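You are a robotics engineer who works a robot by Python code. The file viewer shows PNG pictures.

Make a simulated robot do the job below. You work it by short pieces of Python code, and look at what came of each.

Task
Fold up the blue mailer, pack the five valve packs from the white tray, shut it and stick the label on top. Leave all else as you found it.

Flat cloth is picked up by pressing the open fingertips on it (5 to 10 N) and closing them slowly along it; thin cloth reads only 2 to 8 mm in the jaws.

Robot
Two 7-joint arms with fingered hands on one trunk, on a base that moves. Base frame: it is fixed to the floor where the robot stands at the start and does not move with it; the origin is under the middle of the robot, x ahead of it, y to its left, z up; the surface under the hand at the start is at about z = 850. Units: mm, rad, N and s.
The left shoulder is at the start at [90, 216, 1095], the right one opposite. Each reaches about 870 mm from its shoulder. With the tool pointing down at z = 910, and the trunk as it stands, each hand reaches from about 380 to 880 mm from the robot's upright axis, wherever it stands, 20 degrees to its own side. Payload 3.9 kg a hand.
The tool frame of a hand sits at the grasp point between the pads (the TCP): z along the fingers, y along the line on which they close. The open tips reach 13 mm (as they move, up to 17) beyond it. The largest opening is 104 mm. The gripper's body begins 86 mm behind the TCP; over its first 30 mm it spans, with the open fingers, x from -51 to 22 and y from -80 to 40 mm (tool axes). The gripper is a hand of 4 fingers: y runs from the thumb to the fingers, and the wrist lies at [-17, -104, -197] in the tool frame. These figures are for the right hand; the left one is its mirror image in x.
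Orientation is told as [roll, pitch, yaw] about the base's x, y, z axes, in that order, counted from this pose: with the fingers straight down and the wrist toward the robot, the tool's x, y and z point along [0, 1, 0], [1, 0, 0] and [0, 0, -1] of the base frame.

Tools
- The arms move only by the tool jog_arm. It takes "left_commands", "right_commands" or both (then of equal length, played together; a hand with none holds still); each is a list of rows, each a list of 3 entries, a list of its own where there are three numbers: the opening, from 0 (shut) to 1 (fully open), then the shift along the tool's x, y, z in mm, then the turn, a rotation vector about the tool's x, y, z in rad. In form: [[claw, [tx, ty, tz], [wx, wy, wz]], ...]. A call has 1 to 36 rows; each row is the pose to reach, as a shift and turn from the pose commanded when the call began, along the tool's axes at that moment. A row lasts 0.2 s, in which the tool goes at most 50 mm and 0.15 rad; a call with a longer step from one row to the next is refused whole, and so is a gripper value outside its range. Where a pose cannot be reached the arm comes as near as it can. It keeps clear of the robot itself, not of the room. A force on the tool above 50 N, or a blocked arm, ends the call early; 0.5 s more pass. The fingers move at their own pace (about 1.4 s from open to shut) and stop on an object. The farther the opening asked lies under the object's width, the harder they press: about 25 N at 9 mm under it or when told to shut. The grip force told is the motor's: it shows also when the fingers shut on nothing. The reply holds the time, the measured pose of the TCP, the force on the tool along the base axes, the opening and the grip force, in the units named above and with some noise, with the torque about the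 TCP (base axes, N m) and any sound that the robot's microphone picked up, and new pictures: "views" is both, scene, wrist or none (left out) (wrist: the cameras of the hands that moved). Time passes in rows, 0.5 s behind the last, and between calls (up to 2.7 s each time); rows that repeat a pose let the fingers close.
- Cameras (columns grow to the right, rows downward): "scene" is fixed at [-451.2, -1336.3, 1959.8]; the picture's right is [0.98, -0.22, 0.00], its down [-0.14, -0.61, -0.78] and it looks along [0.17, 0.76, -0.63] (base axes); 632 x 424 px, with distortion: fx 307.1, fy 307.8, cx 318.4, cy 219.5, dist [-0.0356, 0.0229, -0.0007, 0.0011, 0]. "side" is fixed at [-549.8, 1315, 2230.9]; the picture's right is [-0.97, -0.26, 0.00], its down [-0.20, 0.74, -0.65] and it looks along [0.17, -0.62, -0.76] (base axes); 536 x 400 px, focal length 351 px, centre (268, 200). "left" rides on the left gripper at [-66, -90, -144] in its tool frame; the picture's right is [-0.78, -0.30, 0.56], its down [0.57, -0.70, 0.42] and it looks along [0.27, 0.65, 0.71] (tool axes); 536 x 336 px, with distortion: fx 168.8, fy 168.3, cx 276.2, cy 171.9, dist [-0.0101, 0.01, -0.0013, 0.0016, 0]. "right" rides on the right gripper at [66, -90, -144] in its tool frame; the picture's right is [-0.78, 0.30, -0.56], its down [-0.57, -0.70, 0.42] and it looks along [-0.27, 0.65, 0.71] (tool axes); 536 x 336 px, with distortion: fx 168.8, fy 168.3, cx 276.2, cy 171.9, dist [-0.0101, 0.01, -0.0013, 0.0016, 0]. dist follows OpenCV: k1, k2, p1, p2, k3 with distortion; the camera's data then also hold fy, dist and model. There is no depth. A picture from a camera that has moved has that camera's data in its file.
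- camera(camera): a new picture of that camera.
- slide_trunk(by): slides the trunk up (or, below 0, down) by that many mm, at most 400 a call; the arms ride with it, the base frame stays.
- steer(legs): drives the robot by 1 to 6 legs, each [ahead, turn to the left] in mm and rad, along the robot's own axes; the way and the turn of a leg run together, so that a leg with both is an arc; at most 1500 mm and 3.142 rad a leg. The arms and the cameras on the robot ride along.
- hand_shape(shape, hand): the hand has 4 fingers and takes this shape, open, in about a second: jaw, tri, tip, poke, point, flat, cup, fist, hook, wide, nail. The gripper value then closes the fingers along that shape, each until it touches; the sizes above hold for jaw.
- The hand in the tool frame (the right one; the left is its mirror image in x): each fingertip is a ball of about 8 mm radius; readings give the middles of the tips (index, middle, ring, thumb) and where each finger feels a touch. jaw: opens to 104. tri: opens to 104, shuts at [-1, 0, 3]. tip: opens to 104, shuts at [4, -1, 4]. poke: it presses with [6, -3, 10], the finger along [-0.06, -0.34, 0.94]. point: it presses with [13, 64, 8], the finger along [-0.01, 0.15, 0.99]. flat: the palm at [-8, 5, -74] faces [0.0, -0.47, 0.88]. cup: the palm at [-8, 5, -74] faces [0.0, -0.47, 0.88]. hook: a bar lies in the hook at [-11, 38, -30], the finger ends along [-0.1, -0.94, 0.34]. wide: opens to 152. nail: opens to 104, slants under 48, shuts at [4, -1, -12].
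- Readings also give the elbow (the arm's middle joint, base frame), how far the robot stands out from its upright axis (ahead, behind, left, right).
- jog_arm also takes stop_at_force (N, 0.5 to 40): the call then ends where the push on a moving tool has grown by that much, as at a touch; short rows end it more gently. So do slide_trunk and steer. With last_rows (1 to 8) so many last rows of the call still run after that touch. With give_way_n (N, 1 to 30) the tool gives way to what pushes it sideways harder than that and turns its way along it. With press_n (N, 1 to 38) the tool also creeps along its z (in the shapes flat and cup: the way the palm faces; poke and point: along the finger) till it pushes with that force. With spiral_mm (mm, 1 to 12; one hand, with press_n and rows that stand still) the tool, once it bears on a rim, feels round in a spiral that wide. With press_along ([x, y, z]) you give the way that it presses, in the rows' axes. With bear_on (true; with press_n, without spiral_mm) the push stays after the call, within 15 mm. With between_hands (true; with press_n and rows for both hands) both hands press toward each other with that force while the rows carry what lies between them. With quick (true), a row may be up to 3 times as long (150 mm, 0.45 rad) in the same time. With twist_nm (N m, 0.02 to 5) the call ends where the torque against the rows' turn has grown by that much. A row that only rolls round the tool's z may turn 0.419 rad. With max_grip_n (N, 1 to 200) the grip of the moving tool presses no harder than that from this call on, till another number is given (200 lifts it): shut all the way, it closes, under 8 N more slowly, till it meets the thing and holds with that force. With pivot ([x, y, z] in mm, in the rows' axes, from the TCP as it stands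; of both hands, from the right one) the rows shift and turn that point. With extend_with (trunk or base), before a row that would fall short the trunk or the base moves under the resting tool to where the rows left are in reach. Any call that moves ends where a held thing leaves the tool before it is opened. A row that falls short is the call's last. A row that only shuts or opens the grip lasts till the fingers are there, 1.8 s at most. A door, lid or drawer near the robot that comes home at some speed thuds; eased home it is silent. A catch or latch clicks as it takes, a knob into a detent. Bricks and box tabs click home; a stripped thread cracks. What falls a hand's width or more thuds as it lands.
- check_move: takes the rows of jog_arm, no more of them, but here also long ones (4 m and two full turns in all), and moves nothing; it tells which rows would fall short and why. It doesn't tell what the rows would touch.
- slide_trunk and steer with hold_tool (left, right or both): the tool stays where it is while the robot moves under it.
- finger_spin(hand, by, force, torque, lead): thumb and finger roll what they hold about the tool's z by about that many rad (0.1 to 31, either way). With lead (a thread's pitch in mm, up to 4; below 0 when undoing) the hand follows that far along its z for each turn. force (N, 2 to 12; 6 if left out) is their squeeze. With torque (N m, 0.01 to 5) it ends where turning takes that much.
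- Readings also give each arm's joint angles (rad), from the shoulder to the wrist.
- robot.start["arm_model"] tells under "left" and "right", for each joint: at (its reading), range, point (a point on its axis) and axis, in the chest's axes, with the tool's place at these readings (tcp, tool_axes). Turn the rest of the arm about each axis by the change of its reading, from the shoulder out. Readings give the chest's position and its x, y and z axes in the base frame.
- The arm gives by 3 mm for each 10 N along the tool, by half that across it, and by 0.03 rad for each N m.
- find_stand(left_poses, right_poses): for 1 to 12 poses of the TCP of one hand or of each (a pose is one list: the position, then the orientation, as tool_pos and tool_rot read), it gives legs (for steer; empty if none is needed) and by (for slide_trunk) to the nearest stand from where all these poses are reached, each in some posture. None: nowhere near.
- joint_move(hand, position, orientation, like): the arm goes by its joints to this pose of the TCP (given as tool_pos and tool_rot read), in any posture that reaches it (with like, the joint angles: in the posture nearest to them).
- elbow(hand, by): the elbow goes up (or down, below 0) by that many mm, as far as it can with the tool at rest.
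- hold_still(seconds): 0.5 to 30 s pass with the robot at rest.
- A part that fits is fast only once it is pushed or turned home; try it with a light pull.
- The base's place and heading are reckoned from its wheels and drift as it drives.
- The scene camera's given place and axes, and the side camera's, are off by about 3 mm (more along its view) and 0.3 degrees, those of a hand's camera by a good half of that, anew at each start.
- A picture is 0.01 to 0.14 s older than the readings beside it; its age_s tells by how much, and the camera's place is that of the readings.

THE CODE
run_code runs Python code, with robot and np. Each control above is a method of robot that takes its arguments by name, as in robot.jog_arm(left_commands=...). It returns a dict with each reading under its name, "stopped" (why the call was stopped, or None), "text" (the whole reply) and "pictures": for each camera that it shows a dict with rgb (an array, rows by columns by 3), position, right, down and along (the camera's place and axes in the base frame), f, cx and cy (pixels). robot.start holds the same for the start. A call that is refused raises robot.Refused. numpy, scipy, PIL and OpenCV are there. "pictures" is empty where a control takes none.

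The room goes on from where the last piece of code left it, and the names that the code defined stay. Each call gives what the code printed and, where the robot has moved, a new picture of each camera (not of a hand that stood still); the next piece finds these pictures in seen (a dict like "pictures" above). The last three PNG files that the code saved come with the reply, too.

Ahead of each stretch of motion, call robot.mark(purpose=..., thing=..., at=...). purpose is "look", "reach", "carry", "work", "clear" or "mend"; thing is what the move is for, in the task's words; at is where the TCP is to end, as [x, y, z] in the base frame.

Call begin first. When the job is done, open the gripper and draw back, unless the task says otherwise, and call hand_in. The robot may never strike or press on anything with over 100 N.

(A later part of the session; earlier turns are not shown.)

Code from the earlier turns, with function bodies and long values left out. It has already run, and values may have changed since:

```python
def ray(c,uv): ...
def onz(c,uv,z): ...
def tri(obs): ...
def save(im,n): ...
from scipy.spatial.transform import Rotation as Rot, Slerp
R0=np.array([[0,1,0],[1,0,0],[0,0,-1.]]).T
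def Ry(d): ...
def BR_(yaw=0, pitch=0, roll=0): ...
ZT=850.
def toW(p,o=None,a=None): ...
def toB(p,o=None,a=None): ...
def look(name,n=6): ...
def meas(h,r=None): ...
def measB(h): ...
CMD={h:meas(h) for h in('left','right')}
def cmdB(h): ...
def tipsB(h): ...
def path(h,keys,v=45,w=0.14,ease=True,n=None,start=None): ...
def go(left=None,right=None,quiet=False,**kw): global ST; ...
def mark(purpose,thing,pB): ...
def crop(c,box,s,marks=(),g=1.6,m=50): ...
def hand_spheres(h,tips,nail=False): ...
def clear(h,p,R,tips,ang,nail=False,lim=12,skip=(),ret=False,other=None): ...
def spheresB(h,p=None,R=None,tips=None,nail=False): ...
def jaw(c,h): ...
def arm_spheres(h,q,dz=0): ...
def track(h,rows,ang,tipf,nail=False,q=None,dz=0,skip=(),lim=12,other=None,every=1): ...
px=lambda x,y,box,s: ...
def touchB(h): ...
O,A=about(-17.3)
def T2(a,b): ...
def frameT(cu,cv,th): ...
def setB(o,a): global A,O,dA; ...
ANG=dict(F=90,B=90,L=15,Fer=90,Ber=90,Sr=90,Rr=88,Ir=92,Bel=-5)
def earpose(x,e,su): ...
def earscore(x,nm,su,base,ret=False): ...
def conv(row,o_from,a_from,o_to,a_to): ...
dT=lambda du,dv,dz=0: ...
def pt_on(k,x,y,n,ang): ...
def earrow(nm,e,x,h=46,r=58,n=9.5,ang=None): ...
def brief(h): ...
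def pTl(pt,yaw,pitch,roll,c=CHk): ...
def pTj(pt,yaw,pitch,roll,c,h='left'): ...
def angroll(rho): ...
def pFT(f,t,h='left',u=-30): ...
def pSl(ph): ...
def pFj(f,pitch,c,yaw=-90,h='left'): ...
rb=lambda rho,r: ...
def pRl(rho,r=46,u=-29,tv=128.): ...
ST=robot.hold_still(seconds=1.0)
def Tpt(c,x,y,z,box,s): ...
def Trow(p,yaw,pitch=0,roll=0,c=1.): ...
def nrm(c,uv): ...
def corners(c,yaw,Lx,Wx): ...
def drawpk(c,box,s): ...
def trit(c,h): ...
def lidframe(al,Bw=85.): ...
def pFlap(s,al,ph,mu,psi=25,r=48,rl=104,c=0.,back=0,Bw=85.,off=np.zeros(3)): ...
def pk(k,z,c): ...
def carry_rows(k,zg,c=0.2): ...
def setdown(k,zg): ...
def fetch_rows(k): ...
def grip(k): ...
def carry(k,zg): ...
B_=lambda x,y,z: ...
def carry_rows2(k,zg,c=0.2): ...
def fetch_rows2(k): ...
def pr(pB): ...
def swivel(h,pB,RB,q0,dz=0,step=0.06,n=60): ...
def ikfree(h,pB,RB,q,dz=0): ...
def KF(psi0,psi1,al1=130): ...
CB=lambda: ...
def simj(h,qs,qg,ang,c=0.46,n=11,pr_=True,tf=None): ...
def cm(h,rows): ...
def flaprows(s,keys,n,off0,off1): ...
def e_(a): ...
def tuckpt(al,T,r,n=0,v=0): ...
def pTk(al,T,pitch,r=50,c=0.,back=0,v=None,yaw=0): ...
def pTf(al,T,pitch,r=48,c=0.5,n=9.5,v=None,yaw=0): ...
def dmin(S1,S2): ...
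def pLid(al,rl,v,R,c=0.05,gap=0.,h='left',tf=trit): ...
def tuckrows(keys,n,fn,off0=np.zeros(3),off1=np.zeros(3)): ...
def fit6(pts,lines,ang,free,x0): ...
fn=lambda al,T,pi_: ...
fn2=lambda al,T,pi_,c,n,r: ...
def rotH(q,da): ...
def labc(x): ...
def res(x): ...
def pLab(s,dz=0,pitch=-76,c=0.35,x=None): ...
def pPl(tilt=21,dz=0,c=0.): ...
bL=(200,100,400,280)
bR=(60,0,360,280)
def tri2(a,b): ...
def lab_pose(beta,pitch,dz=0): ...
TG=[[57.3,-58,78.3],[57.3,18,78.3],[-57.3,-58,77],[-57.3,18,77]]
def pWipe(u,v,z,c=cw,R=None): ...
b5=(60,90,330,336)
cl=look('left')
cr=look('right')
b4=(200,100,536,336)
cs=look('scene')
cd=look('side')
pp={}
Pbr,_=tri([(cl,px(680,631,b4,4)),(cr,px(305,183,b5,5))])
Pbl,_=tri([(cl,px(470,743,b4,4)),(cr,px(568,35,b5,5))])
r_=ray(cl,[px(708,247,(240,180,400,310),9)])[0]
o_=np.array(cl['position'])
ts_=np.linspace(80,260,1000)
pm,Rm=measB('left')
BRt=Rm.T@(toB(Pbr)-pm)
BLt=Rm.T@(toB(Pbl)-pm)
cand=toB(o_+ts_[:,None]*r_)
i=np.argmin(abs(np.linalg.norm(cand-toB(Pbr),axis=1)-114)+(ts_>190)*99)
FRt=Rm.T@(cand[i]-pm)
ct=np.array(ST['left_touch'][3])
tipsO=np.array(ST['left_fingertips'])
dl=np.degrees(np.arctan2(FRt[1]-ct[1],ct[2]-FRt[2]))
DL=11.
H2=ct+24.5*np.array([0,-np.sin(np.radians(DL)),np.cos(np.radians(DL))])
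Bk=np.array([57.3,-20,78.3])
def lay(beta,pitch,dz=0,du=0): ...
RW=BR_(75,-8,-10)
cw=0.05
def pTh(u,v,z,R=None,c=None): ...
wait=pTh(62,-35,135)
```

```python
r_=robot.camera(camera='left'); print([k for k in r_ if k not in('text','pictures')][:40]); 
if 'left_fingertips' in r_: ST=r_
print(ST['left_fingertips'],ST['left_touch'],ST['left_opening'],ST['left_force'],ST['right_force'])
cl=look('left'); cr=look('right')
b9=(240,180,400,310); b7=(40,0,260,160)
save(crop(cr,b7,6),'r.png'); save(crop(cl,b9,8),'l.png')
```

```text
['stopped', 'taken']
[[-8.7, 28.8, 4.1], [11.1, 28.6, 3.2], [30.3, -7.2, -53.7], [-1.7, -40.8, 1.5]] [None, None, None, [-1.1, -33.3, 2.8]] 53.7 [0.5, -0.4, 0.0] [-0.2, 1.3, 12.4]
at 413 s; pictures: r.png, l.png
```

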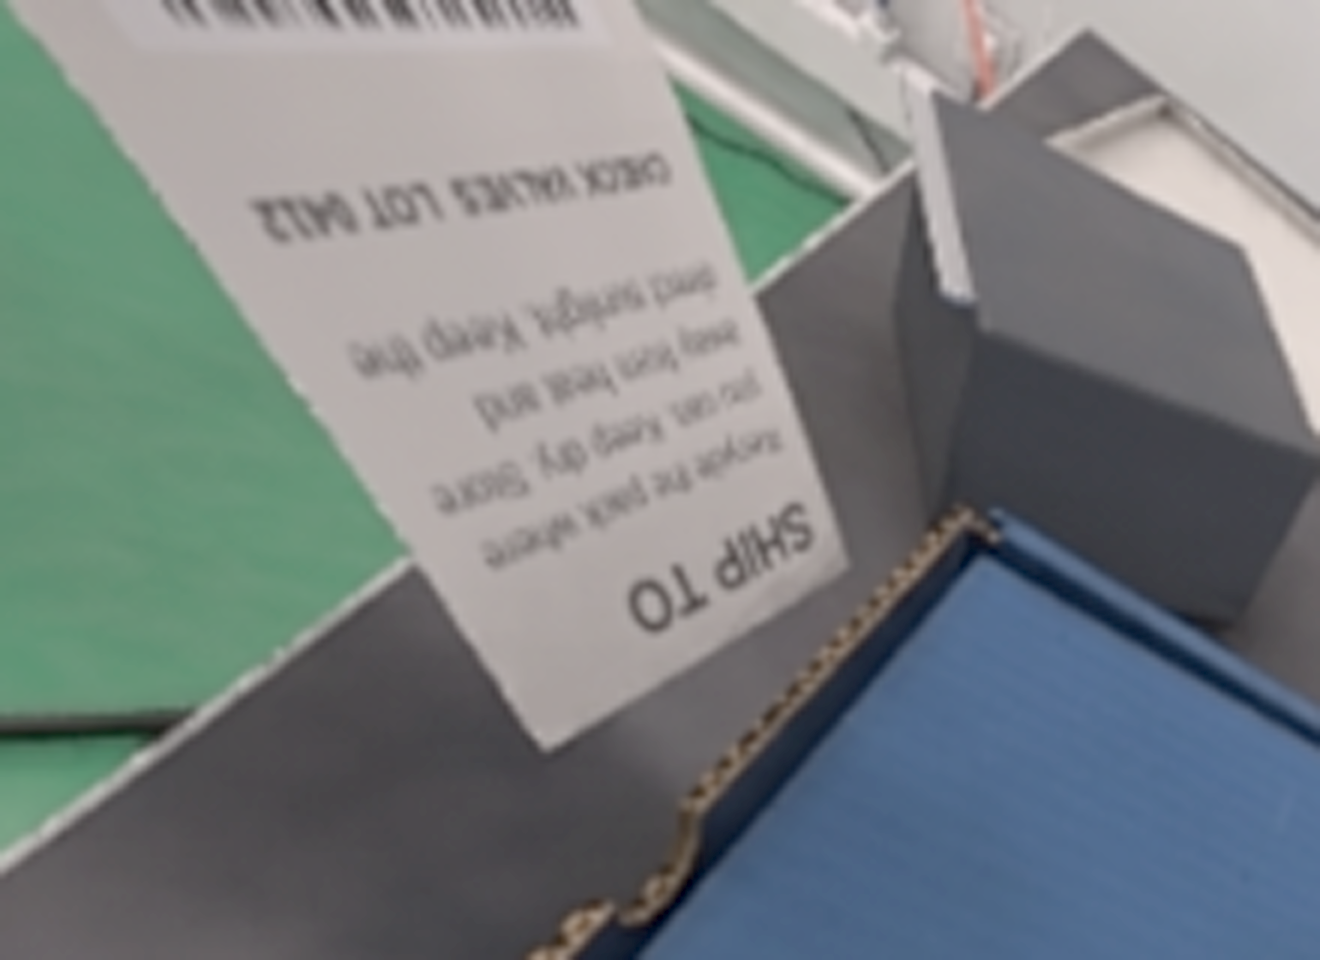

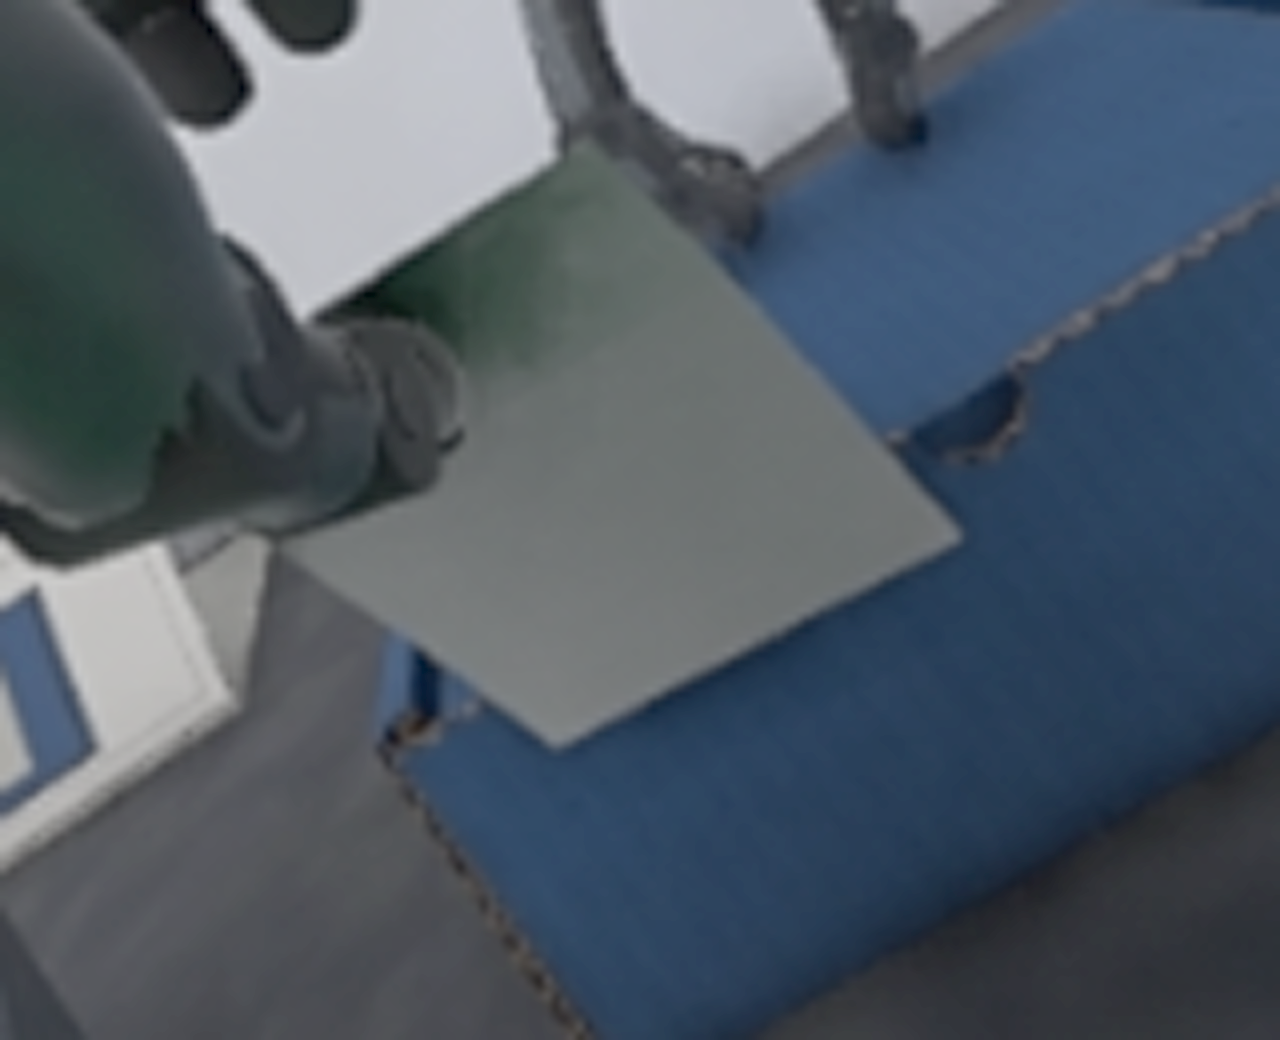

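```python
P1,_=tri([(cl,px(963,537,b9,8)),(cr,px(549,751,b7,6))]); P2,_=tri([(cl,px(558,748,b9,8)),(cr,px(849,566,b7,6))])
pm,Rm=measB('left'); FE=[Rm.T@(toB(q)-pm) for q in(P1,P2)]; print(np.round(FE,1),toB(P1),toB(P2))
def edge_clear(rows):
    m=1e9; rr=[(pm,Rm,0)]+list(rows)
    for a,b in zip(rr,rr[1:]):
        for t in np.linspace(0,1,6):
            for f in FE:
                q=(a[0]+a[1]@f)*(1-t)+(b[0]+b[1]@f)*t
                m=min(m,np.hypot(max(-84-q[0],0),max(q[2]-79,0)))
    return m
preP2=(np.array([-78,-18,170.]),BR_(0,-74,0),0.15)
for w1 in([-140,62,200.],[-132,70,205.],[-125,55,200.]):
  for p1 in(-52,-58):
    ks=[(np.array(w1),BR_(-10,p1,0),0.36),(np.array([-100,20,195.]),BR_(-5,-64,0),0.25),preP2]
    rows=path('left',ks,v=35,w=0.11); print(w1,p1,len(rows),round(edge_clear(rows)),cm('left',rows+[(np.array([-28,-18,135.]),BR_(0,-74,0),0.15),(np.array([-33,-18,104.]),BR_(0,-54,0),0.15)]))
```

```text
[[-37.8 -50.  102.2]
 [ 38.2 -51.9 100.8]] [-104.2    14.92   70.25] [-93.49  90.17  69.78]
[-140, 62, 200.0] -52 6 8 left hand would fall short: row 4, 5, 6, 7, 8 (row 4: the arm would meet the robot's body; short by 22.0 mm and 0.087 rad; another posture of the arm reaches the last pos
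[-140, 62, 200.0] -58 6 6 left hand would fall short: row 4, 5, 6, 7, 8 (row 4: the arm would meet the robot's body; short by 26.0 mm and 0.07 rad; another posture of the arm reaches the last pose
[-132, 70, 205.0] -52 6 7 every row is in reach
[-132, 70, 205.0] -58 6 5 left hand would fall short: row 4, 5, 6, 7, 8 (row 4: the arm would meet the robot's body; short by 26.0 mm and 0.07 rad; another posture of the arm reaches the last pose
[-125, 55, 200.0] -52 6 4 every row is in reach
[-125, 55, 200.0] -58 6 3 every row is in reach
at 413 s; pictures: scene, side
```

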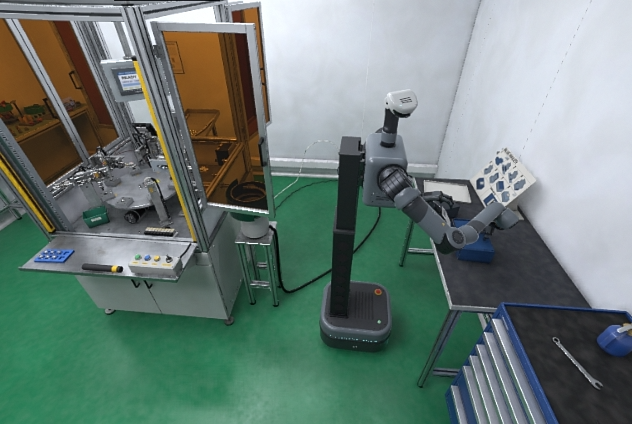

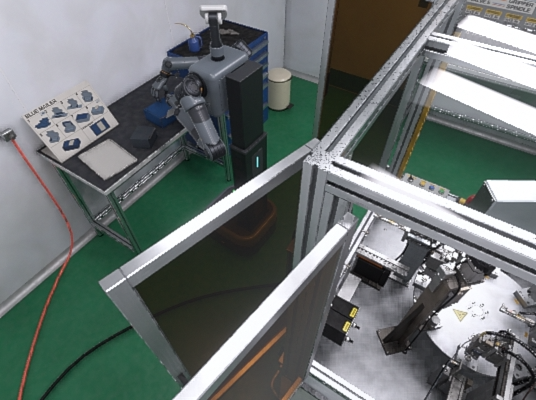

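```python
preP2=(np.array([-66,-18,168.]),BR_(0,-72,0),0.15); res_=[]
for w1 in([-136,64,204.],[-132,60,204.]):
  for w2,p2 in(([-92,38,200.],-56),([-92,25,198.],-60)):
    ks=[(np.array(w1),BR_(-10,-52,0),0.38),(np.array(w2),BR_(-7,p2,0),0.28),preP2]
    rows=path('left',ks,v=32,w=0.11); t_=cm('left',rows+[(np.array([-28,-18,135.]),BR_(0,-74,0),0.15),(np.array([-33,-18,104.]),BR_(0,-54,0),0.15)]); print(w1,w2,len(rows),round(edge_clear(rows)),t_); res_.append((rows,t_))
if all(t.startswith('every') for _,t in res_):
    rowsL=res_[0][0]; CMD['right']=meas('right')
    wait=pTh(58,-32,135); pr_,Rr_=cmdB('right')
    rowsR=path('right',[(pr_+[1,0,18],Rr_,0.26),wait],n=4); rowsR+=[wait]*(len(rowsL)-4)
    mark('mend','label',preP2[0])
    go(rowsL,rowsR,quiet=True)
    for h in('left','right'): brief(h)
    print(measB('left')[0],cmdB('left')[0],ST['left_fingertips'],ST['left_joint angles'])
    cl=look('left'); cr=look('right')
    save(crop(cl,bL,6),'l.png'); save(crop(cr,bR,4),'r.png')
```

```text
[-136, 64, 204.0] [-92, 38, 200.0] 7 8 every row is in reach
[-136, 64, 204.0] [-92, 25, 198.0] 7 8 every row is in reach
[-132, 60, 204.0] [-92, 38, 200.0] 7 7 every row is in reach
[-132, 60, 204.0] [-92, 25, 198.0] 6 7 every row is in reach
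left tip [-59.5 -27.3 174.4] th [-67.6 -20.7 160. ] touch [None, None, None, [-64.1, -19.9, 166.8]] F [ 0.1 -0.3 -0.3] []
right tip [ 56.4  -9.3 127.6] th [ 58.  -32.1 127.5] touch [] F [-0.1 -0.7  0.3] []
[-65.29 -19.19 164.9 ] [-66. -18. 168.] [[-8.1, 10.8, 2.6], [11.0, 10.5, 2.4], [30.9, -6.6, -61.6], [-1.5, -5.4, -0.7]] [-0.257, 0.197, -0.911, 1.998, 1.145, 0.806, -1.401]
at 416 s; pictures: scene, right, left, side, l.png, r.png
```

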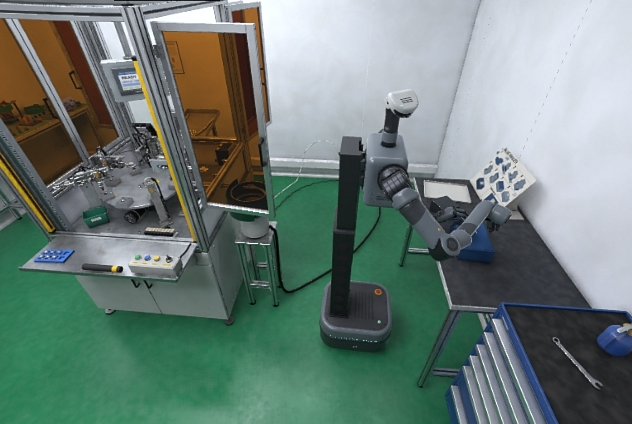

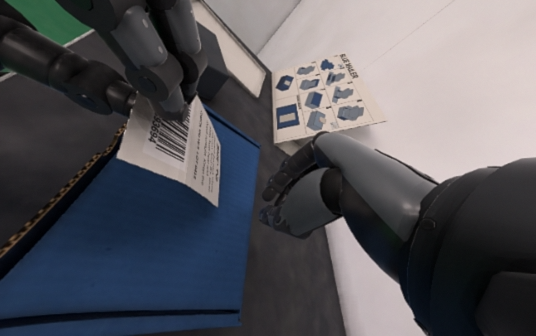

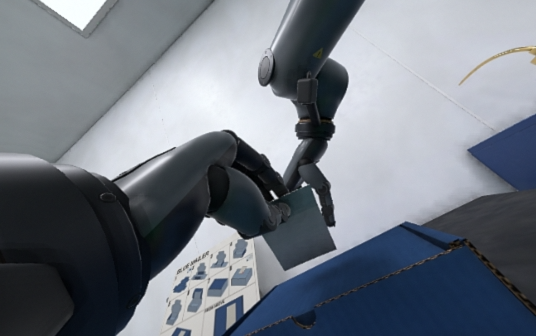

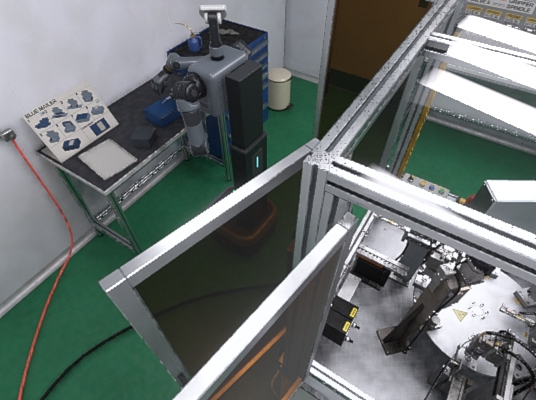

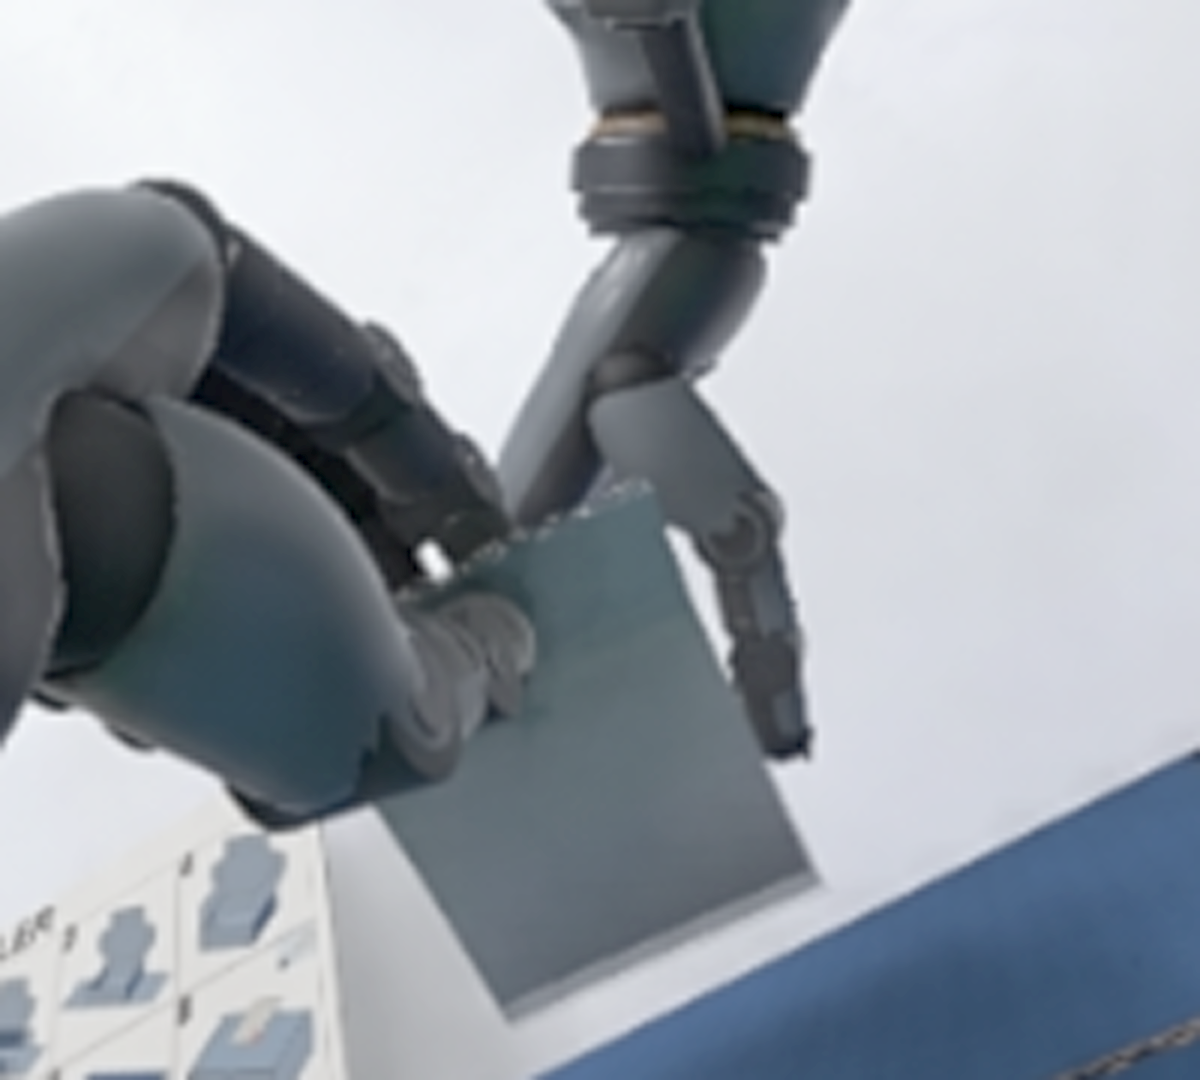

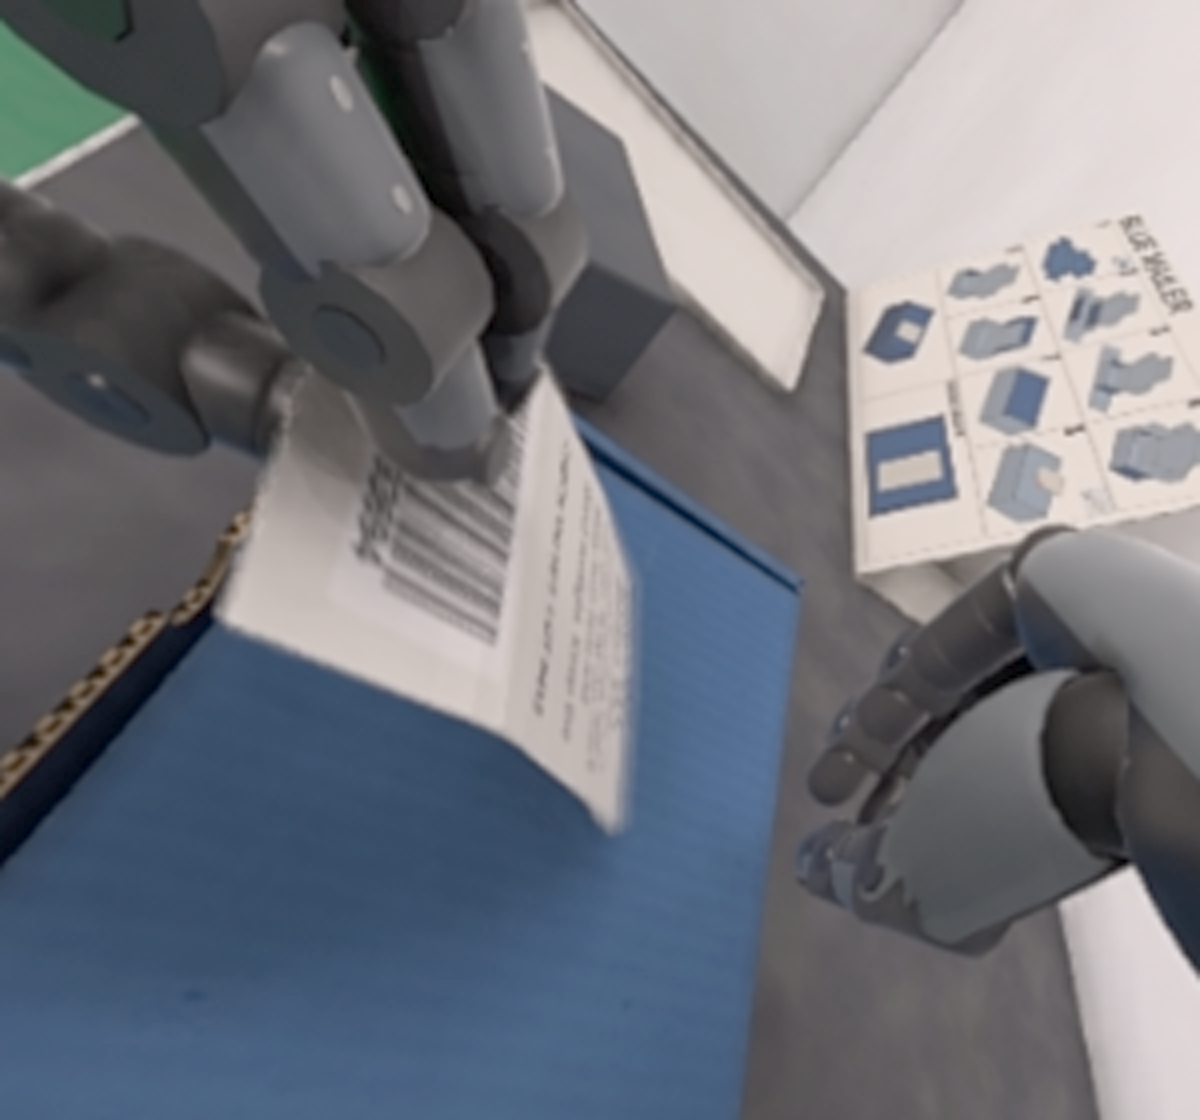

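```python
ST=robot.hold_still(seconds=1.0)
print(ST['left_fingertips'],ST['left_touch'],ST['left_opening'],ST['left_finger_force'])
cl=look('left'); cr=look('right')
save(crop(cl,bL,6),'l.png'); save(crop(cr,bR,4),'r.png')
```

```text
[[-8.5, 16.4, 4.0], [10.7, 15.9, 4.7], [29.6, -6.8, -54.1], [-0.2, -16.1, 3.1]] [None, None, None, [0.5, -9.9, 5.7]] 15.1 0.1
at 418 s; pictures: scene, left, side, l.png, r.png
```

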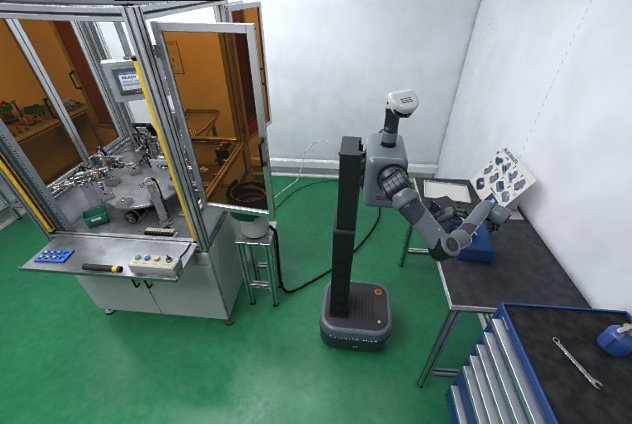

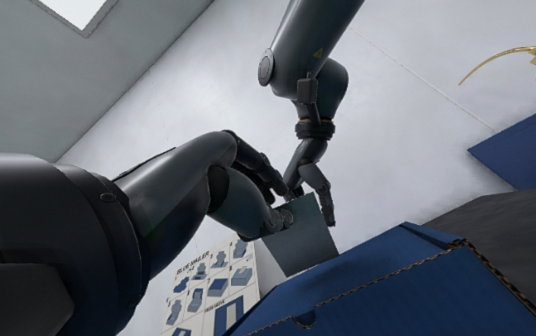

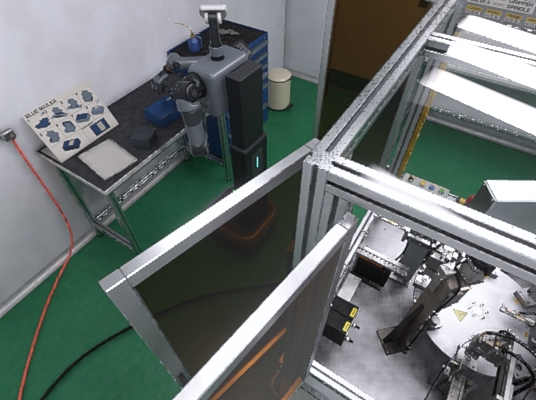

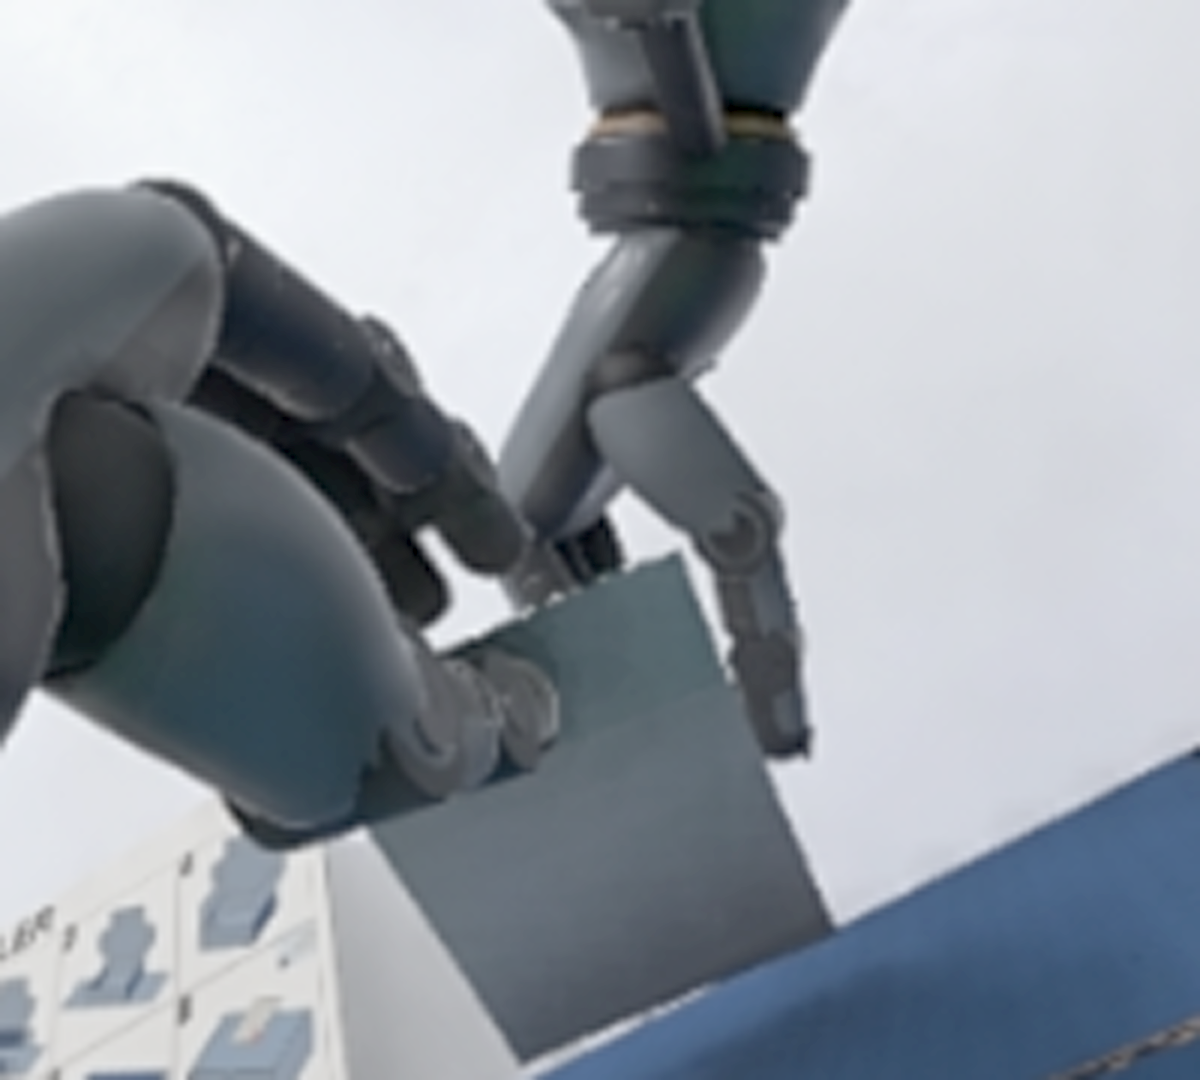

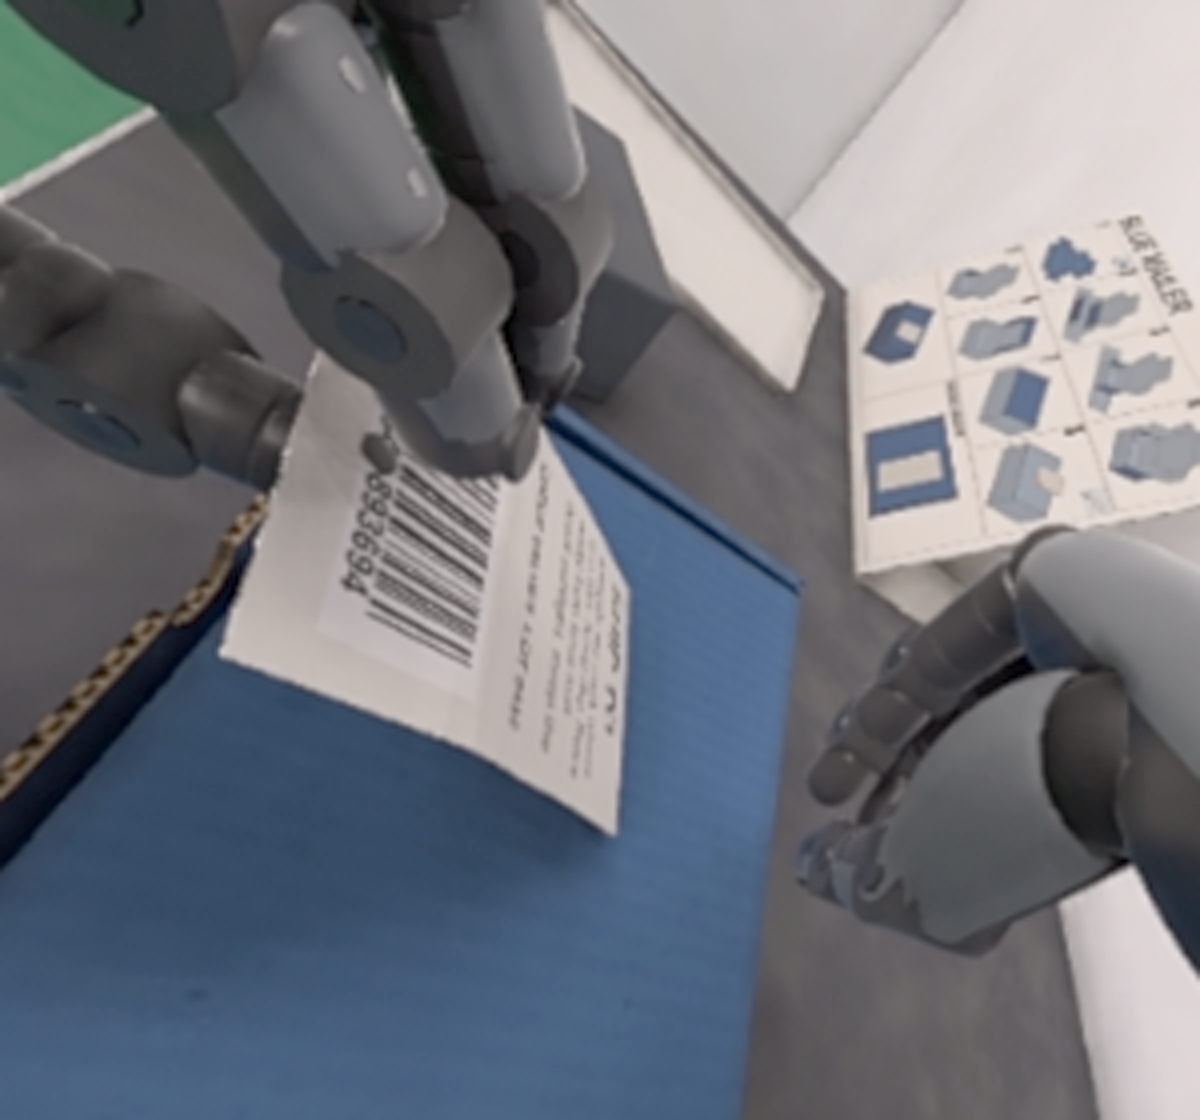

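```python
Q={}
for k,a,b in(('BR',(836,932),(615,836)),('BL',(522,1064),(629,587)),('FR',(678,551),(220,656))):
    Q[k],er=tri2(a,b); print(k,Q[k].round(1),round(er,1))
print(np.linalg.norm(Q['BR']-Q['BL']),np.linalg.norm(Q['BR']-Q['FR']))
pm,Rm=measB('left'); print(pm,touchB('left'),tipsB('left')[3])
ew=(Q['BL']-Q['BR']); ew/=np.linalg.norm(ew); print('width dir',ew,'yaw',np.degrees(np.arctan2(-ew[0],ew[1])),'roll',np.degrees(np.arcsin(ew[2])))
# hinge on right edge from the right camera: 38.2 from FR along the ray
r1=ray(cr,[px(478,755,bR,4)])[0]; o1=np.array(cr['position']); cand=toB(o1+np.linspace(40,200,1600)[:,None]*r1)
i=np.argmin(abs((cand-Q['FR'])@ew)); Hr=cand[i]; print('hinge R',Hr.round(1),np.linalg.norm(Hr-Q['FR']),np.linalg.norm(Hr-Q['BR']))
tb=np.array(touchB('left')[3]); print('contact from right edge',(tb-Q['FR'])@ew,'from front',(tb-Q['FR'])@(Hr-Q['FR'])/np.linalg.norm(Hr-Q['FR']))
```

```text
BR [ 18.8 -24.6  85.7] 2.2
BL [-1.1 48.3 93.2] 0.1
FR [-62.  -54.  156.8] 2.1
75.95289742289928 111.55389814684993
[-65.45 -19.04 164.8 ] [None, None, None, [-63.1, -18.6, 153.6]] [-67.44 -19.26 148.53]
width dir [-0.26  0.96  0.1 ] yaw 15.31702661098611 roll 5.670791650198691
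hinge R [-28.6 -42.3 132.1] 43.13669973001297 68.66327162556112
contact from right edge 33.919087501624716 from front 10.529734782003272
at 418 s; pictures: none, as the robot has not moved
```

```python
et=(Hr-Q['FR']); et-=ew*(et@ew); et/=np.linalg.norm(et); Ft=np.array([et,ew,np.cross(et,ew)]).T; Hc=Q['FR']+38.2*et+38*ew
print('gamma',np.degrees(np.arcsin(-et[2])),Hc)
Rrel=Ft.T@Rm; prel=Ft.T@(pm-Hc); err=cmdB('left')[0]-pm; print(err)
def lay2(beta,gam,dz=0,du=0):
    Fd=Ry(gam); 
    return (Bk+76.4*e_(180-beta)+Fd@prel+[du,0,dz]+err*[0.5,0.7,0.5],Fd@Rrel,0.15)
print(Ry(30)@np.array([1.,0,0]))
ks=[lay2(40,31,16,-28),lay2(39,30,6,-6),lay2(38,30,0),lay2(26,36),lay2(13,44),lay2(0,52,0.5)]
rows=path('left',ks[:3],n=6)+ks[3:]
tl=np.array(ST['left_fingertips']); SR=np.vstack([spheresB('right'),arm_spheres('right',np.array(ST['right_joint angles']))])
track('left',rows,ANG,lambda c,h:tl,other=SR,lim=30,every=1)
print(Rot.from_matrix(rows[-1][1]@R0.T).as_euler('xyz',degrees=True),cm('left',rows))
l=rows[-1]; S1=spheresB('left',l[0],l[1],tl)
for u in(2,8,14): r=pTh(u,-20,87); print(u,round(dmin(S1,spheresB('right',r[0],r[1],jaw(cw,'right')))))
```

```text
gamma 34.78945159272152 [-42.37  -7.14 138.71]
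[-0.55  1.04  3.2 ]
[ 0.87  0.   -0.5 ]
0 [-66. -19. 169.] q [-0.3  0.2 -0.9  2.   1.1  0.8 -1.4]   | 
1 [-65. -20. 169.] q [-0.2  0.3 -0.9  2.   1.1  0.8 -1.3]   | 
2 [-62. -22. 170.] q [-0.2  0.3 -0.9  2.   1.1  0.8 -1.2]   | 
3 [-58. -22. 170.] q [-0.1  0.4 -0.9  2.   1.1  0.8 -1.1]   | 
4 [-39. -22. 161.] q [-0.1  0.4 -0.9  1.9  1.1  0.8 -1. ]   | 
5 [-31. -22. 151.] q [-0.   0.4 -0.9  1.8  1.1  0.8 -1. ]   | thumb/F:27
6 [-37. -22. 140.] q [-0.1  0.4 -0.9  1.9  1.2  0.7 -1. ]   | thumb/F:22 thumb/L:28 thumb/T:28
7 [-38. -22. 127.] q [-0.2  0.3 -0.8  2.   1.4  0.5 -1.2]   | thumb/F:17 thumb/L:22 thumb/T:22 thumb_tip/L:24 thumb_tip/T:25 thumb_tip/F:26
8 [-36. -22. 113.] q [-0.3  0.2 -0.6  2.   1.7  0.3 -1.6]   | thumb/F:10 thumb/L:12 thumb/T:12 thumb_tip/L:13 thumb_tip/T:15 thumb_tip/F:18
[-17.52 -55.74   1.49] every row is in reach
2 -3
8 0
14 3
at 418 s; pictures: scene, side
```

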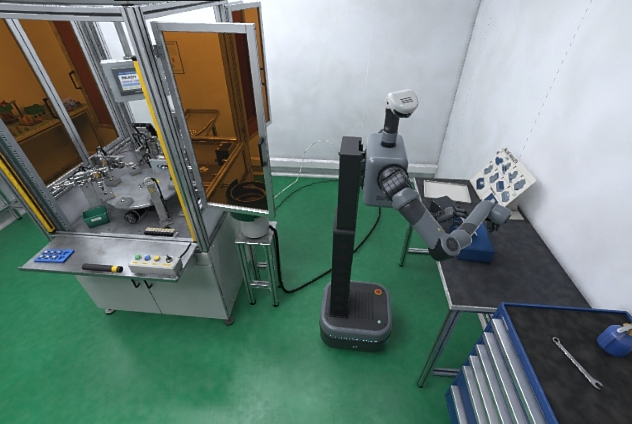

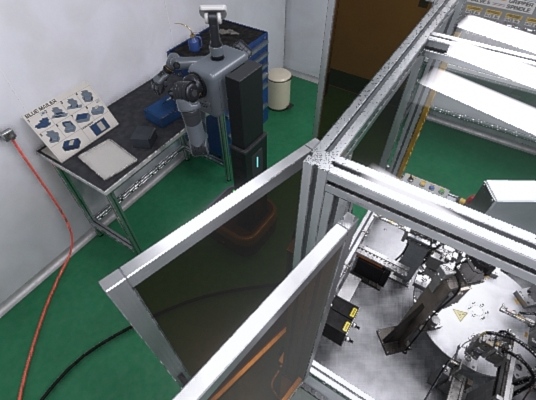

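```python
l=lay2(0,48,0.5); S1=np.vstack([spheresB('left',l[0],l[1],tl)]); n1,_=hand_spheres('left',tl); n2,_=hand_spheres('right',jaw(cw,'right'))
print(clear('left',l[0],l[1],tl,ANG,lim=15))
for yaw in(75,90):
  for pit in(-8,-25):
    for rol in(-10,-18):
        r=pTh(6,-20,87,R=BR_(yaw,pit,rol)); S2=spheresB('right',r[0],r[1],jaw(cw,'right'))
        D=np.linalg.norm(S1[:,None,:3]-S2[None,:,:3],axis=2)-S1[:,None,3]-S2[None,:,3]; i,j=np.unravel_index(D.argmin(),D.shape)
        print(yaw,pit,rol,round(D.min()),n1[i],n2[j],(r[0]+jaw(cw,'right')@r[1].T)[:,2].round(1),clear('right',r[0],r[1],jaw(cw,'right'),ANG,lim=8),'wrist',(r[0]+r[1]@np.array([-17,-104,-197])).round(0))
```

```text
thumb/F:6 thumb/L:9 thumb/T:9 thumb_tip/L:10 thumb_tip/T:11
75 -8 -10 1 index_tip thumb [87.8 90.9 98.1 87. ] thumb_tip/L:1 index_tip/L:3 middle_tip/L:5 wrist [ -42. -131.  272.]
75 -8 -18 -6 index thumb [ 86.9  92.4 102.1  87. ] thumb_tip/L:1 index_tip/L:2 middle_tip/L:7 wrist [ -69. -123.  268.]
75 -25 -10 7 middle index [ 94.3  97.1 103.7  87. ] thumb_tip/L:1 wrist [ -55. -178.  229.]
75 -25 -18 -2 index palm [ 93.4  98.5 107.3  87. ] thumb_tip/L:1 wrist [ -81. -169.  225.]
90 -8 -10 6 middle palm [87.8 90.9 98.1 87. ] thumb_tip/L:1 index_tip/L:3 middle_tip/L:6 wrist [ -12. -139.  272.]
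90 -8 -18 -5 middle palm [ 86.9  92.4 102.1  87. ] thumb_tip/L:1 index_tip/L:2 middle_tip/L:7 wrist [ -40. -139.  268.]
90 -25 -10 2 middle index [ 94.3  97.1 103.7  87. ] thumb_tip/L:1 wrist [ -12. -188.  229.]
90 -25 -18 -5 middle index [ 93.4  98.5 107.3  87. ] thumb_tip/L:1 wrist [ -40. -186.  225.]
at 418 s; pictures: none, as the robot has not moved
```

```python
for yaw in(70,85):
  for pit in(-15,-25):
    for rol in(4,12):
        r=pTh(4,-20,87,R=BR_(yaw,pit,rol)); S2=spheresB('right',r[0],r[1],jaw(cw,'right'))
        D=np.linalg.norm(S1[:,None,:3]-S2[None,:,:3],axis=2)-S1[:,None,3]-S2[None,:,3]; i,j=np.unravel_index(D.argmin(),D.shape)
        print(yaw,pit,rol,round(D.min()),n1[i],n2[j],(r[0]+jaw(cw,'right')@r[1].T)[:,2].round(1),'wrist',(r[0]+r[1]@np.array([-17,-104,-197])).round(0))
ks=[lay2(40,31,16,-28),lay2(39,30,6,-6),lay2(38,30,0),lay2(26,35),lay2(13,42),lay2(0,48,0.5)]
rows=path('left',ks[:3],n=6)+ks[3:]
mark('carry','label',rows[-1][0])
go(rows,None,quiet=True)
brief('left'); print(measB('left')[0],cmdB('left')[0],ST['left_fingertips'])
cl=look('left'); cr=look('right')
save(crop(cl,bL,5,TG),'l.png'); save(crop(cr,b5,5,TG),'r.png')
```

```text
70 -15 4 10 index_tip thumb [92.2 90.9 93.5 87. ] wrist [ -15. -163.  255.]
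70 -15 12 14 index_tip thumb [93.2 89.5 89.4 87. ] wrist [  11. -171.  249.]
70 -25 4 14 index_tip thumb [95.8 94.7 97.1 87. ] wrist [ -24. -188.  228.]
70 -25 12 18 index_tip thumb [96.8 93.3 93.2 87. ] wrist [   2. -195.  222.]
85 -15 4 16 middle index [92.2 90.9 93.5 87. ] wrist [  23. -163.  255.]
85 -15 12 18 middle_tip index [93.2 89.5 89.4 87. ] wrist [  50. -164.  249.]
85 -25 4 11 middle index [95.8 94.7 97.1 87. ] wrist [  20. -190.  228.]
85 -25 12 14 middle_tip index [96.8 93.3 93.2 87. ] wrist [  48. -189.  222.]
left tip [-27.  -32.2 124.6] th [-41.5 -23.6  94.8] touch [] F [ 0.2 -0.9  0.6] []
[-36.5  -23.24 111.  ] [-38.16 -22.05 111.93] [[-8.5, 16.4, 4.0], [10.7, 15.9, 4.7], [29.6, -6.8, -54.1], [1.0, -16.5, 3.6]]
at 421 s; pictures: scene, left, side, l.png, r.png
```

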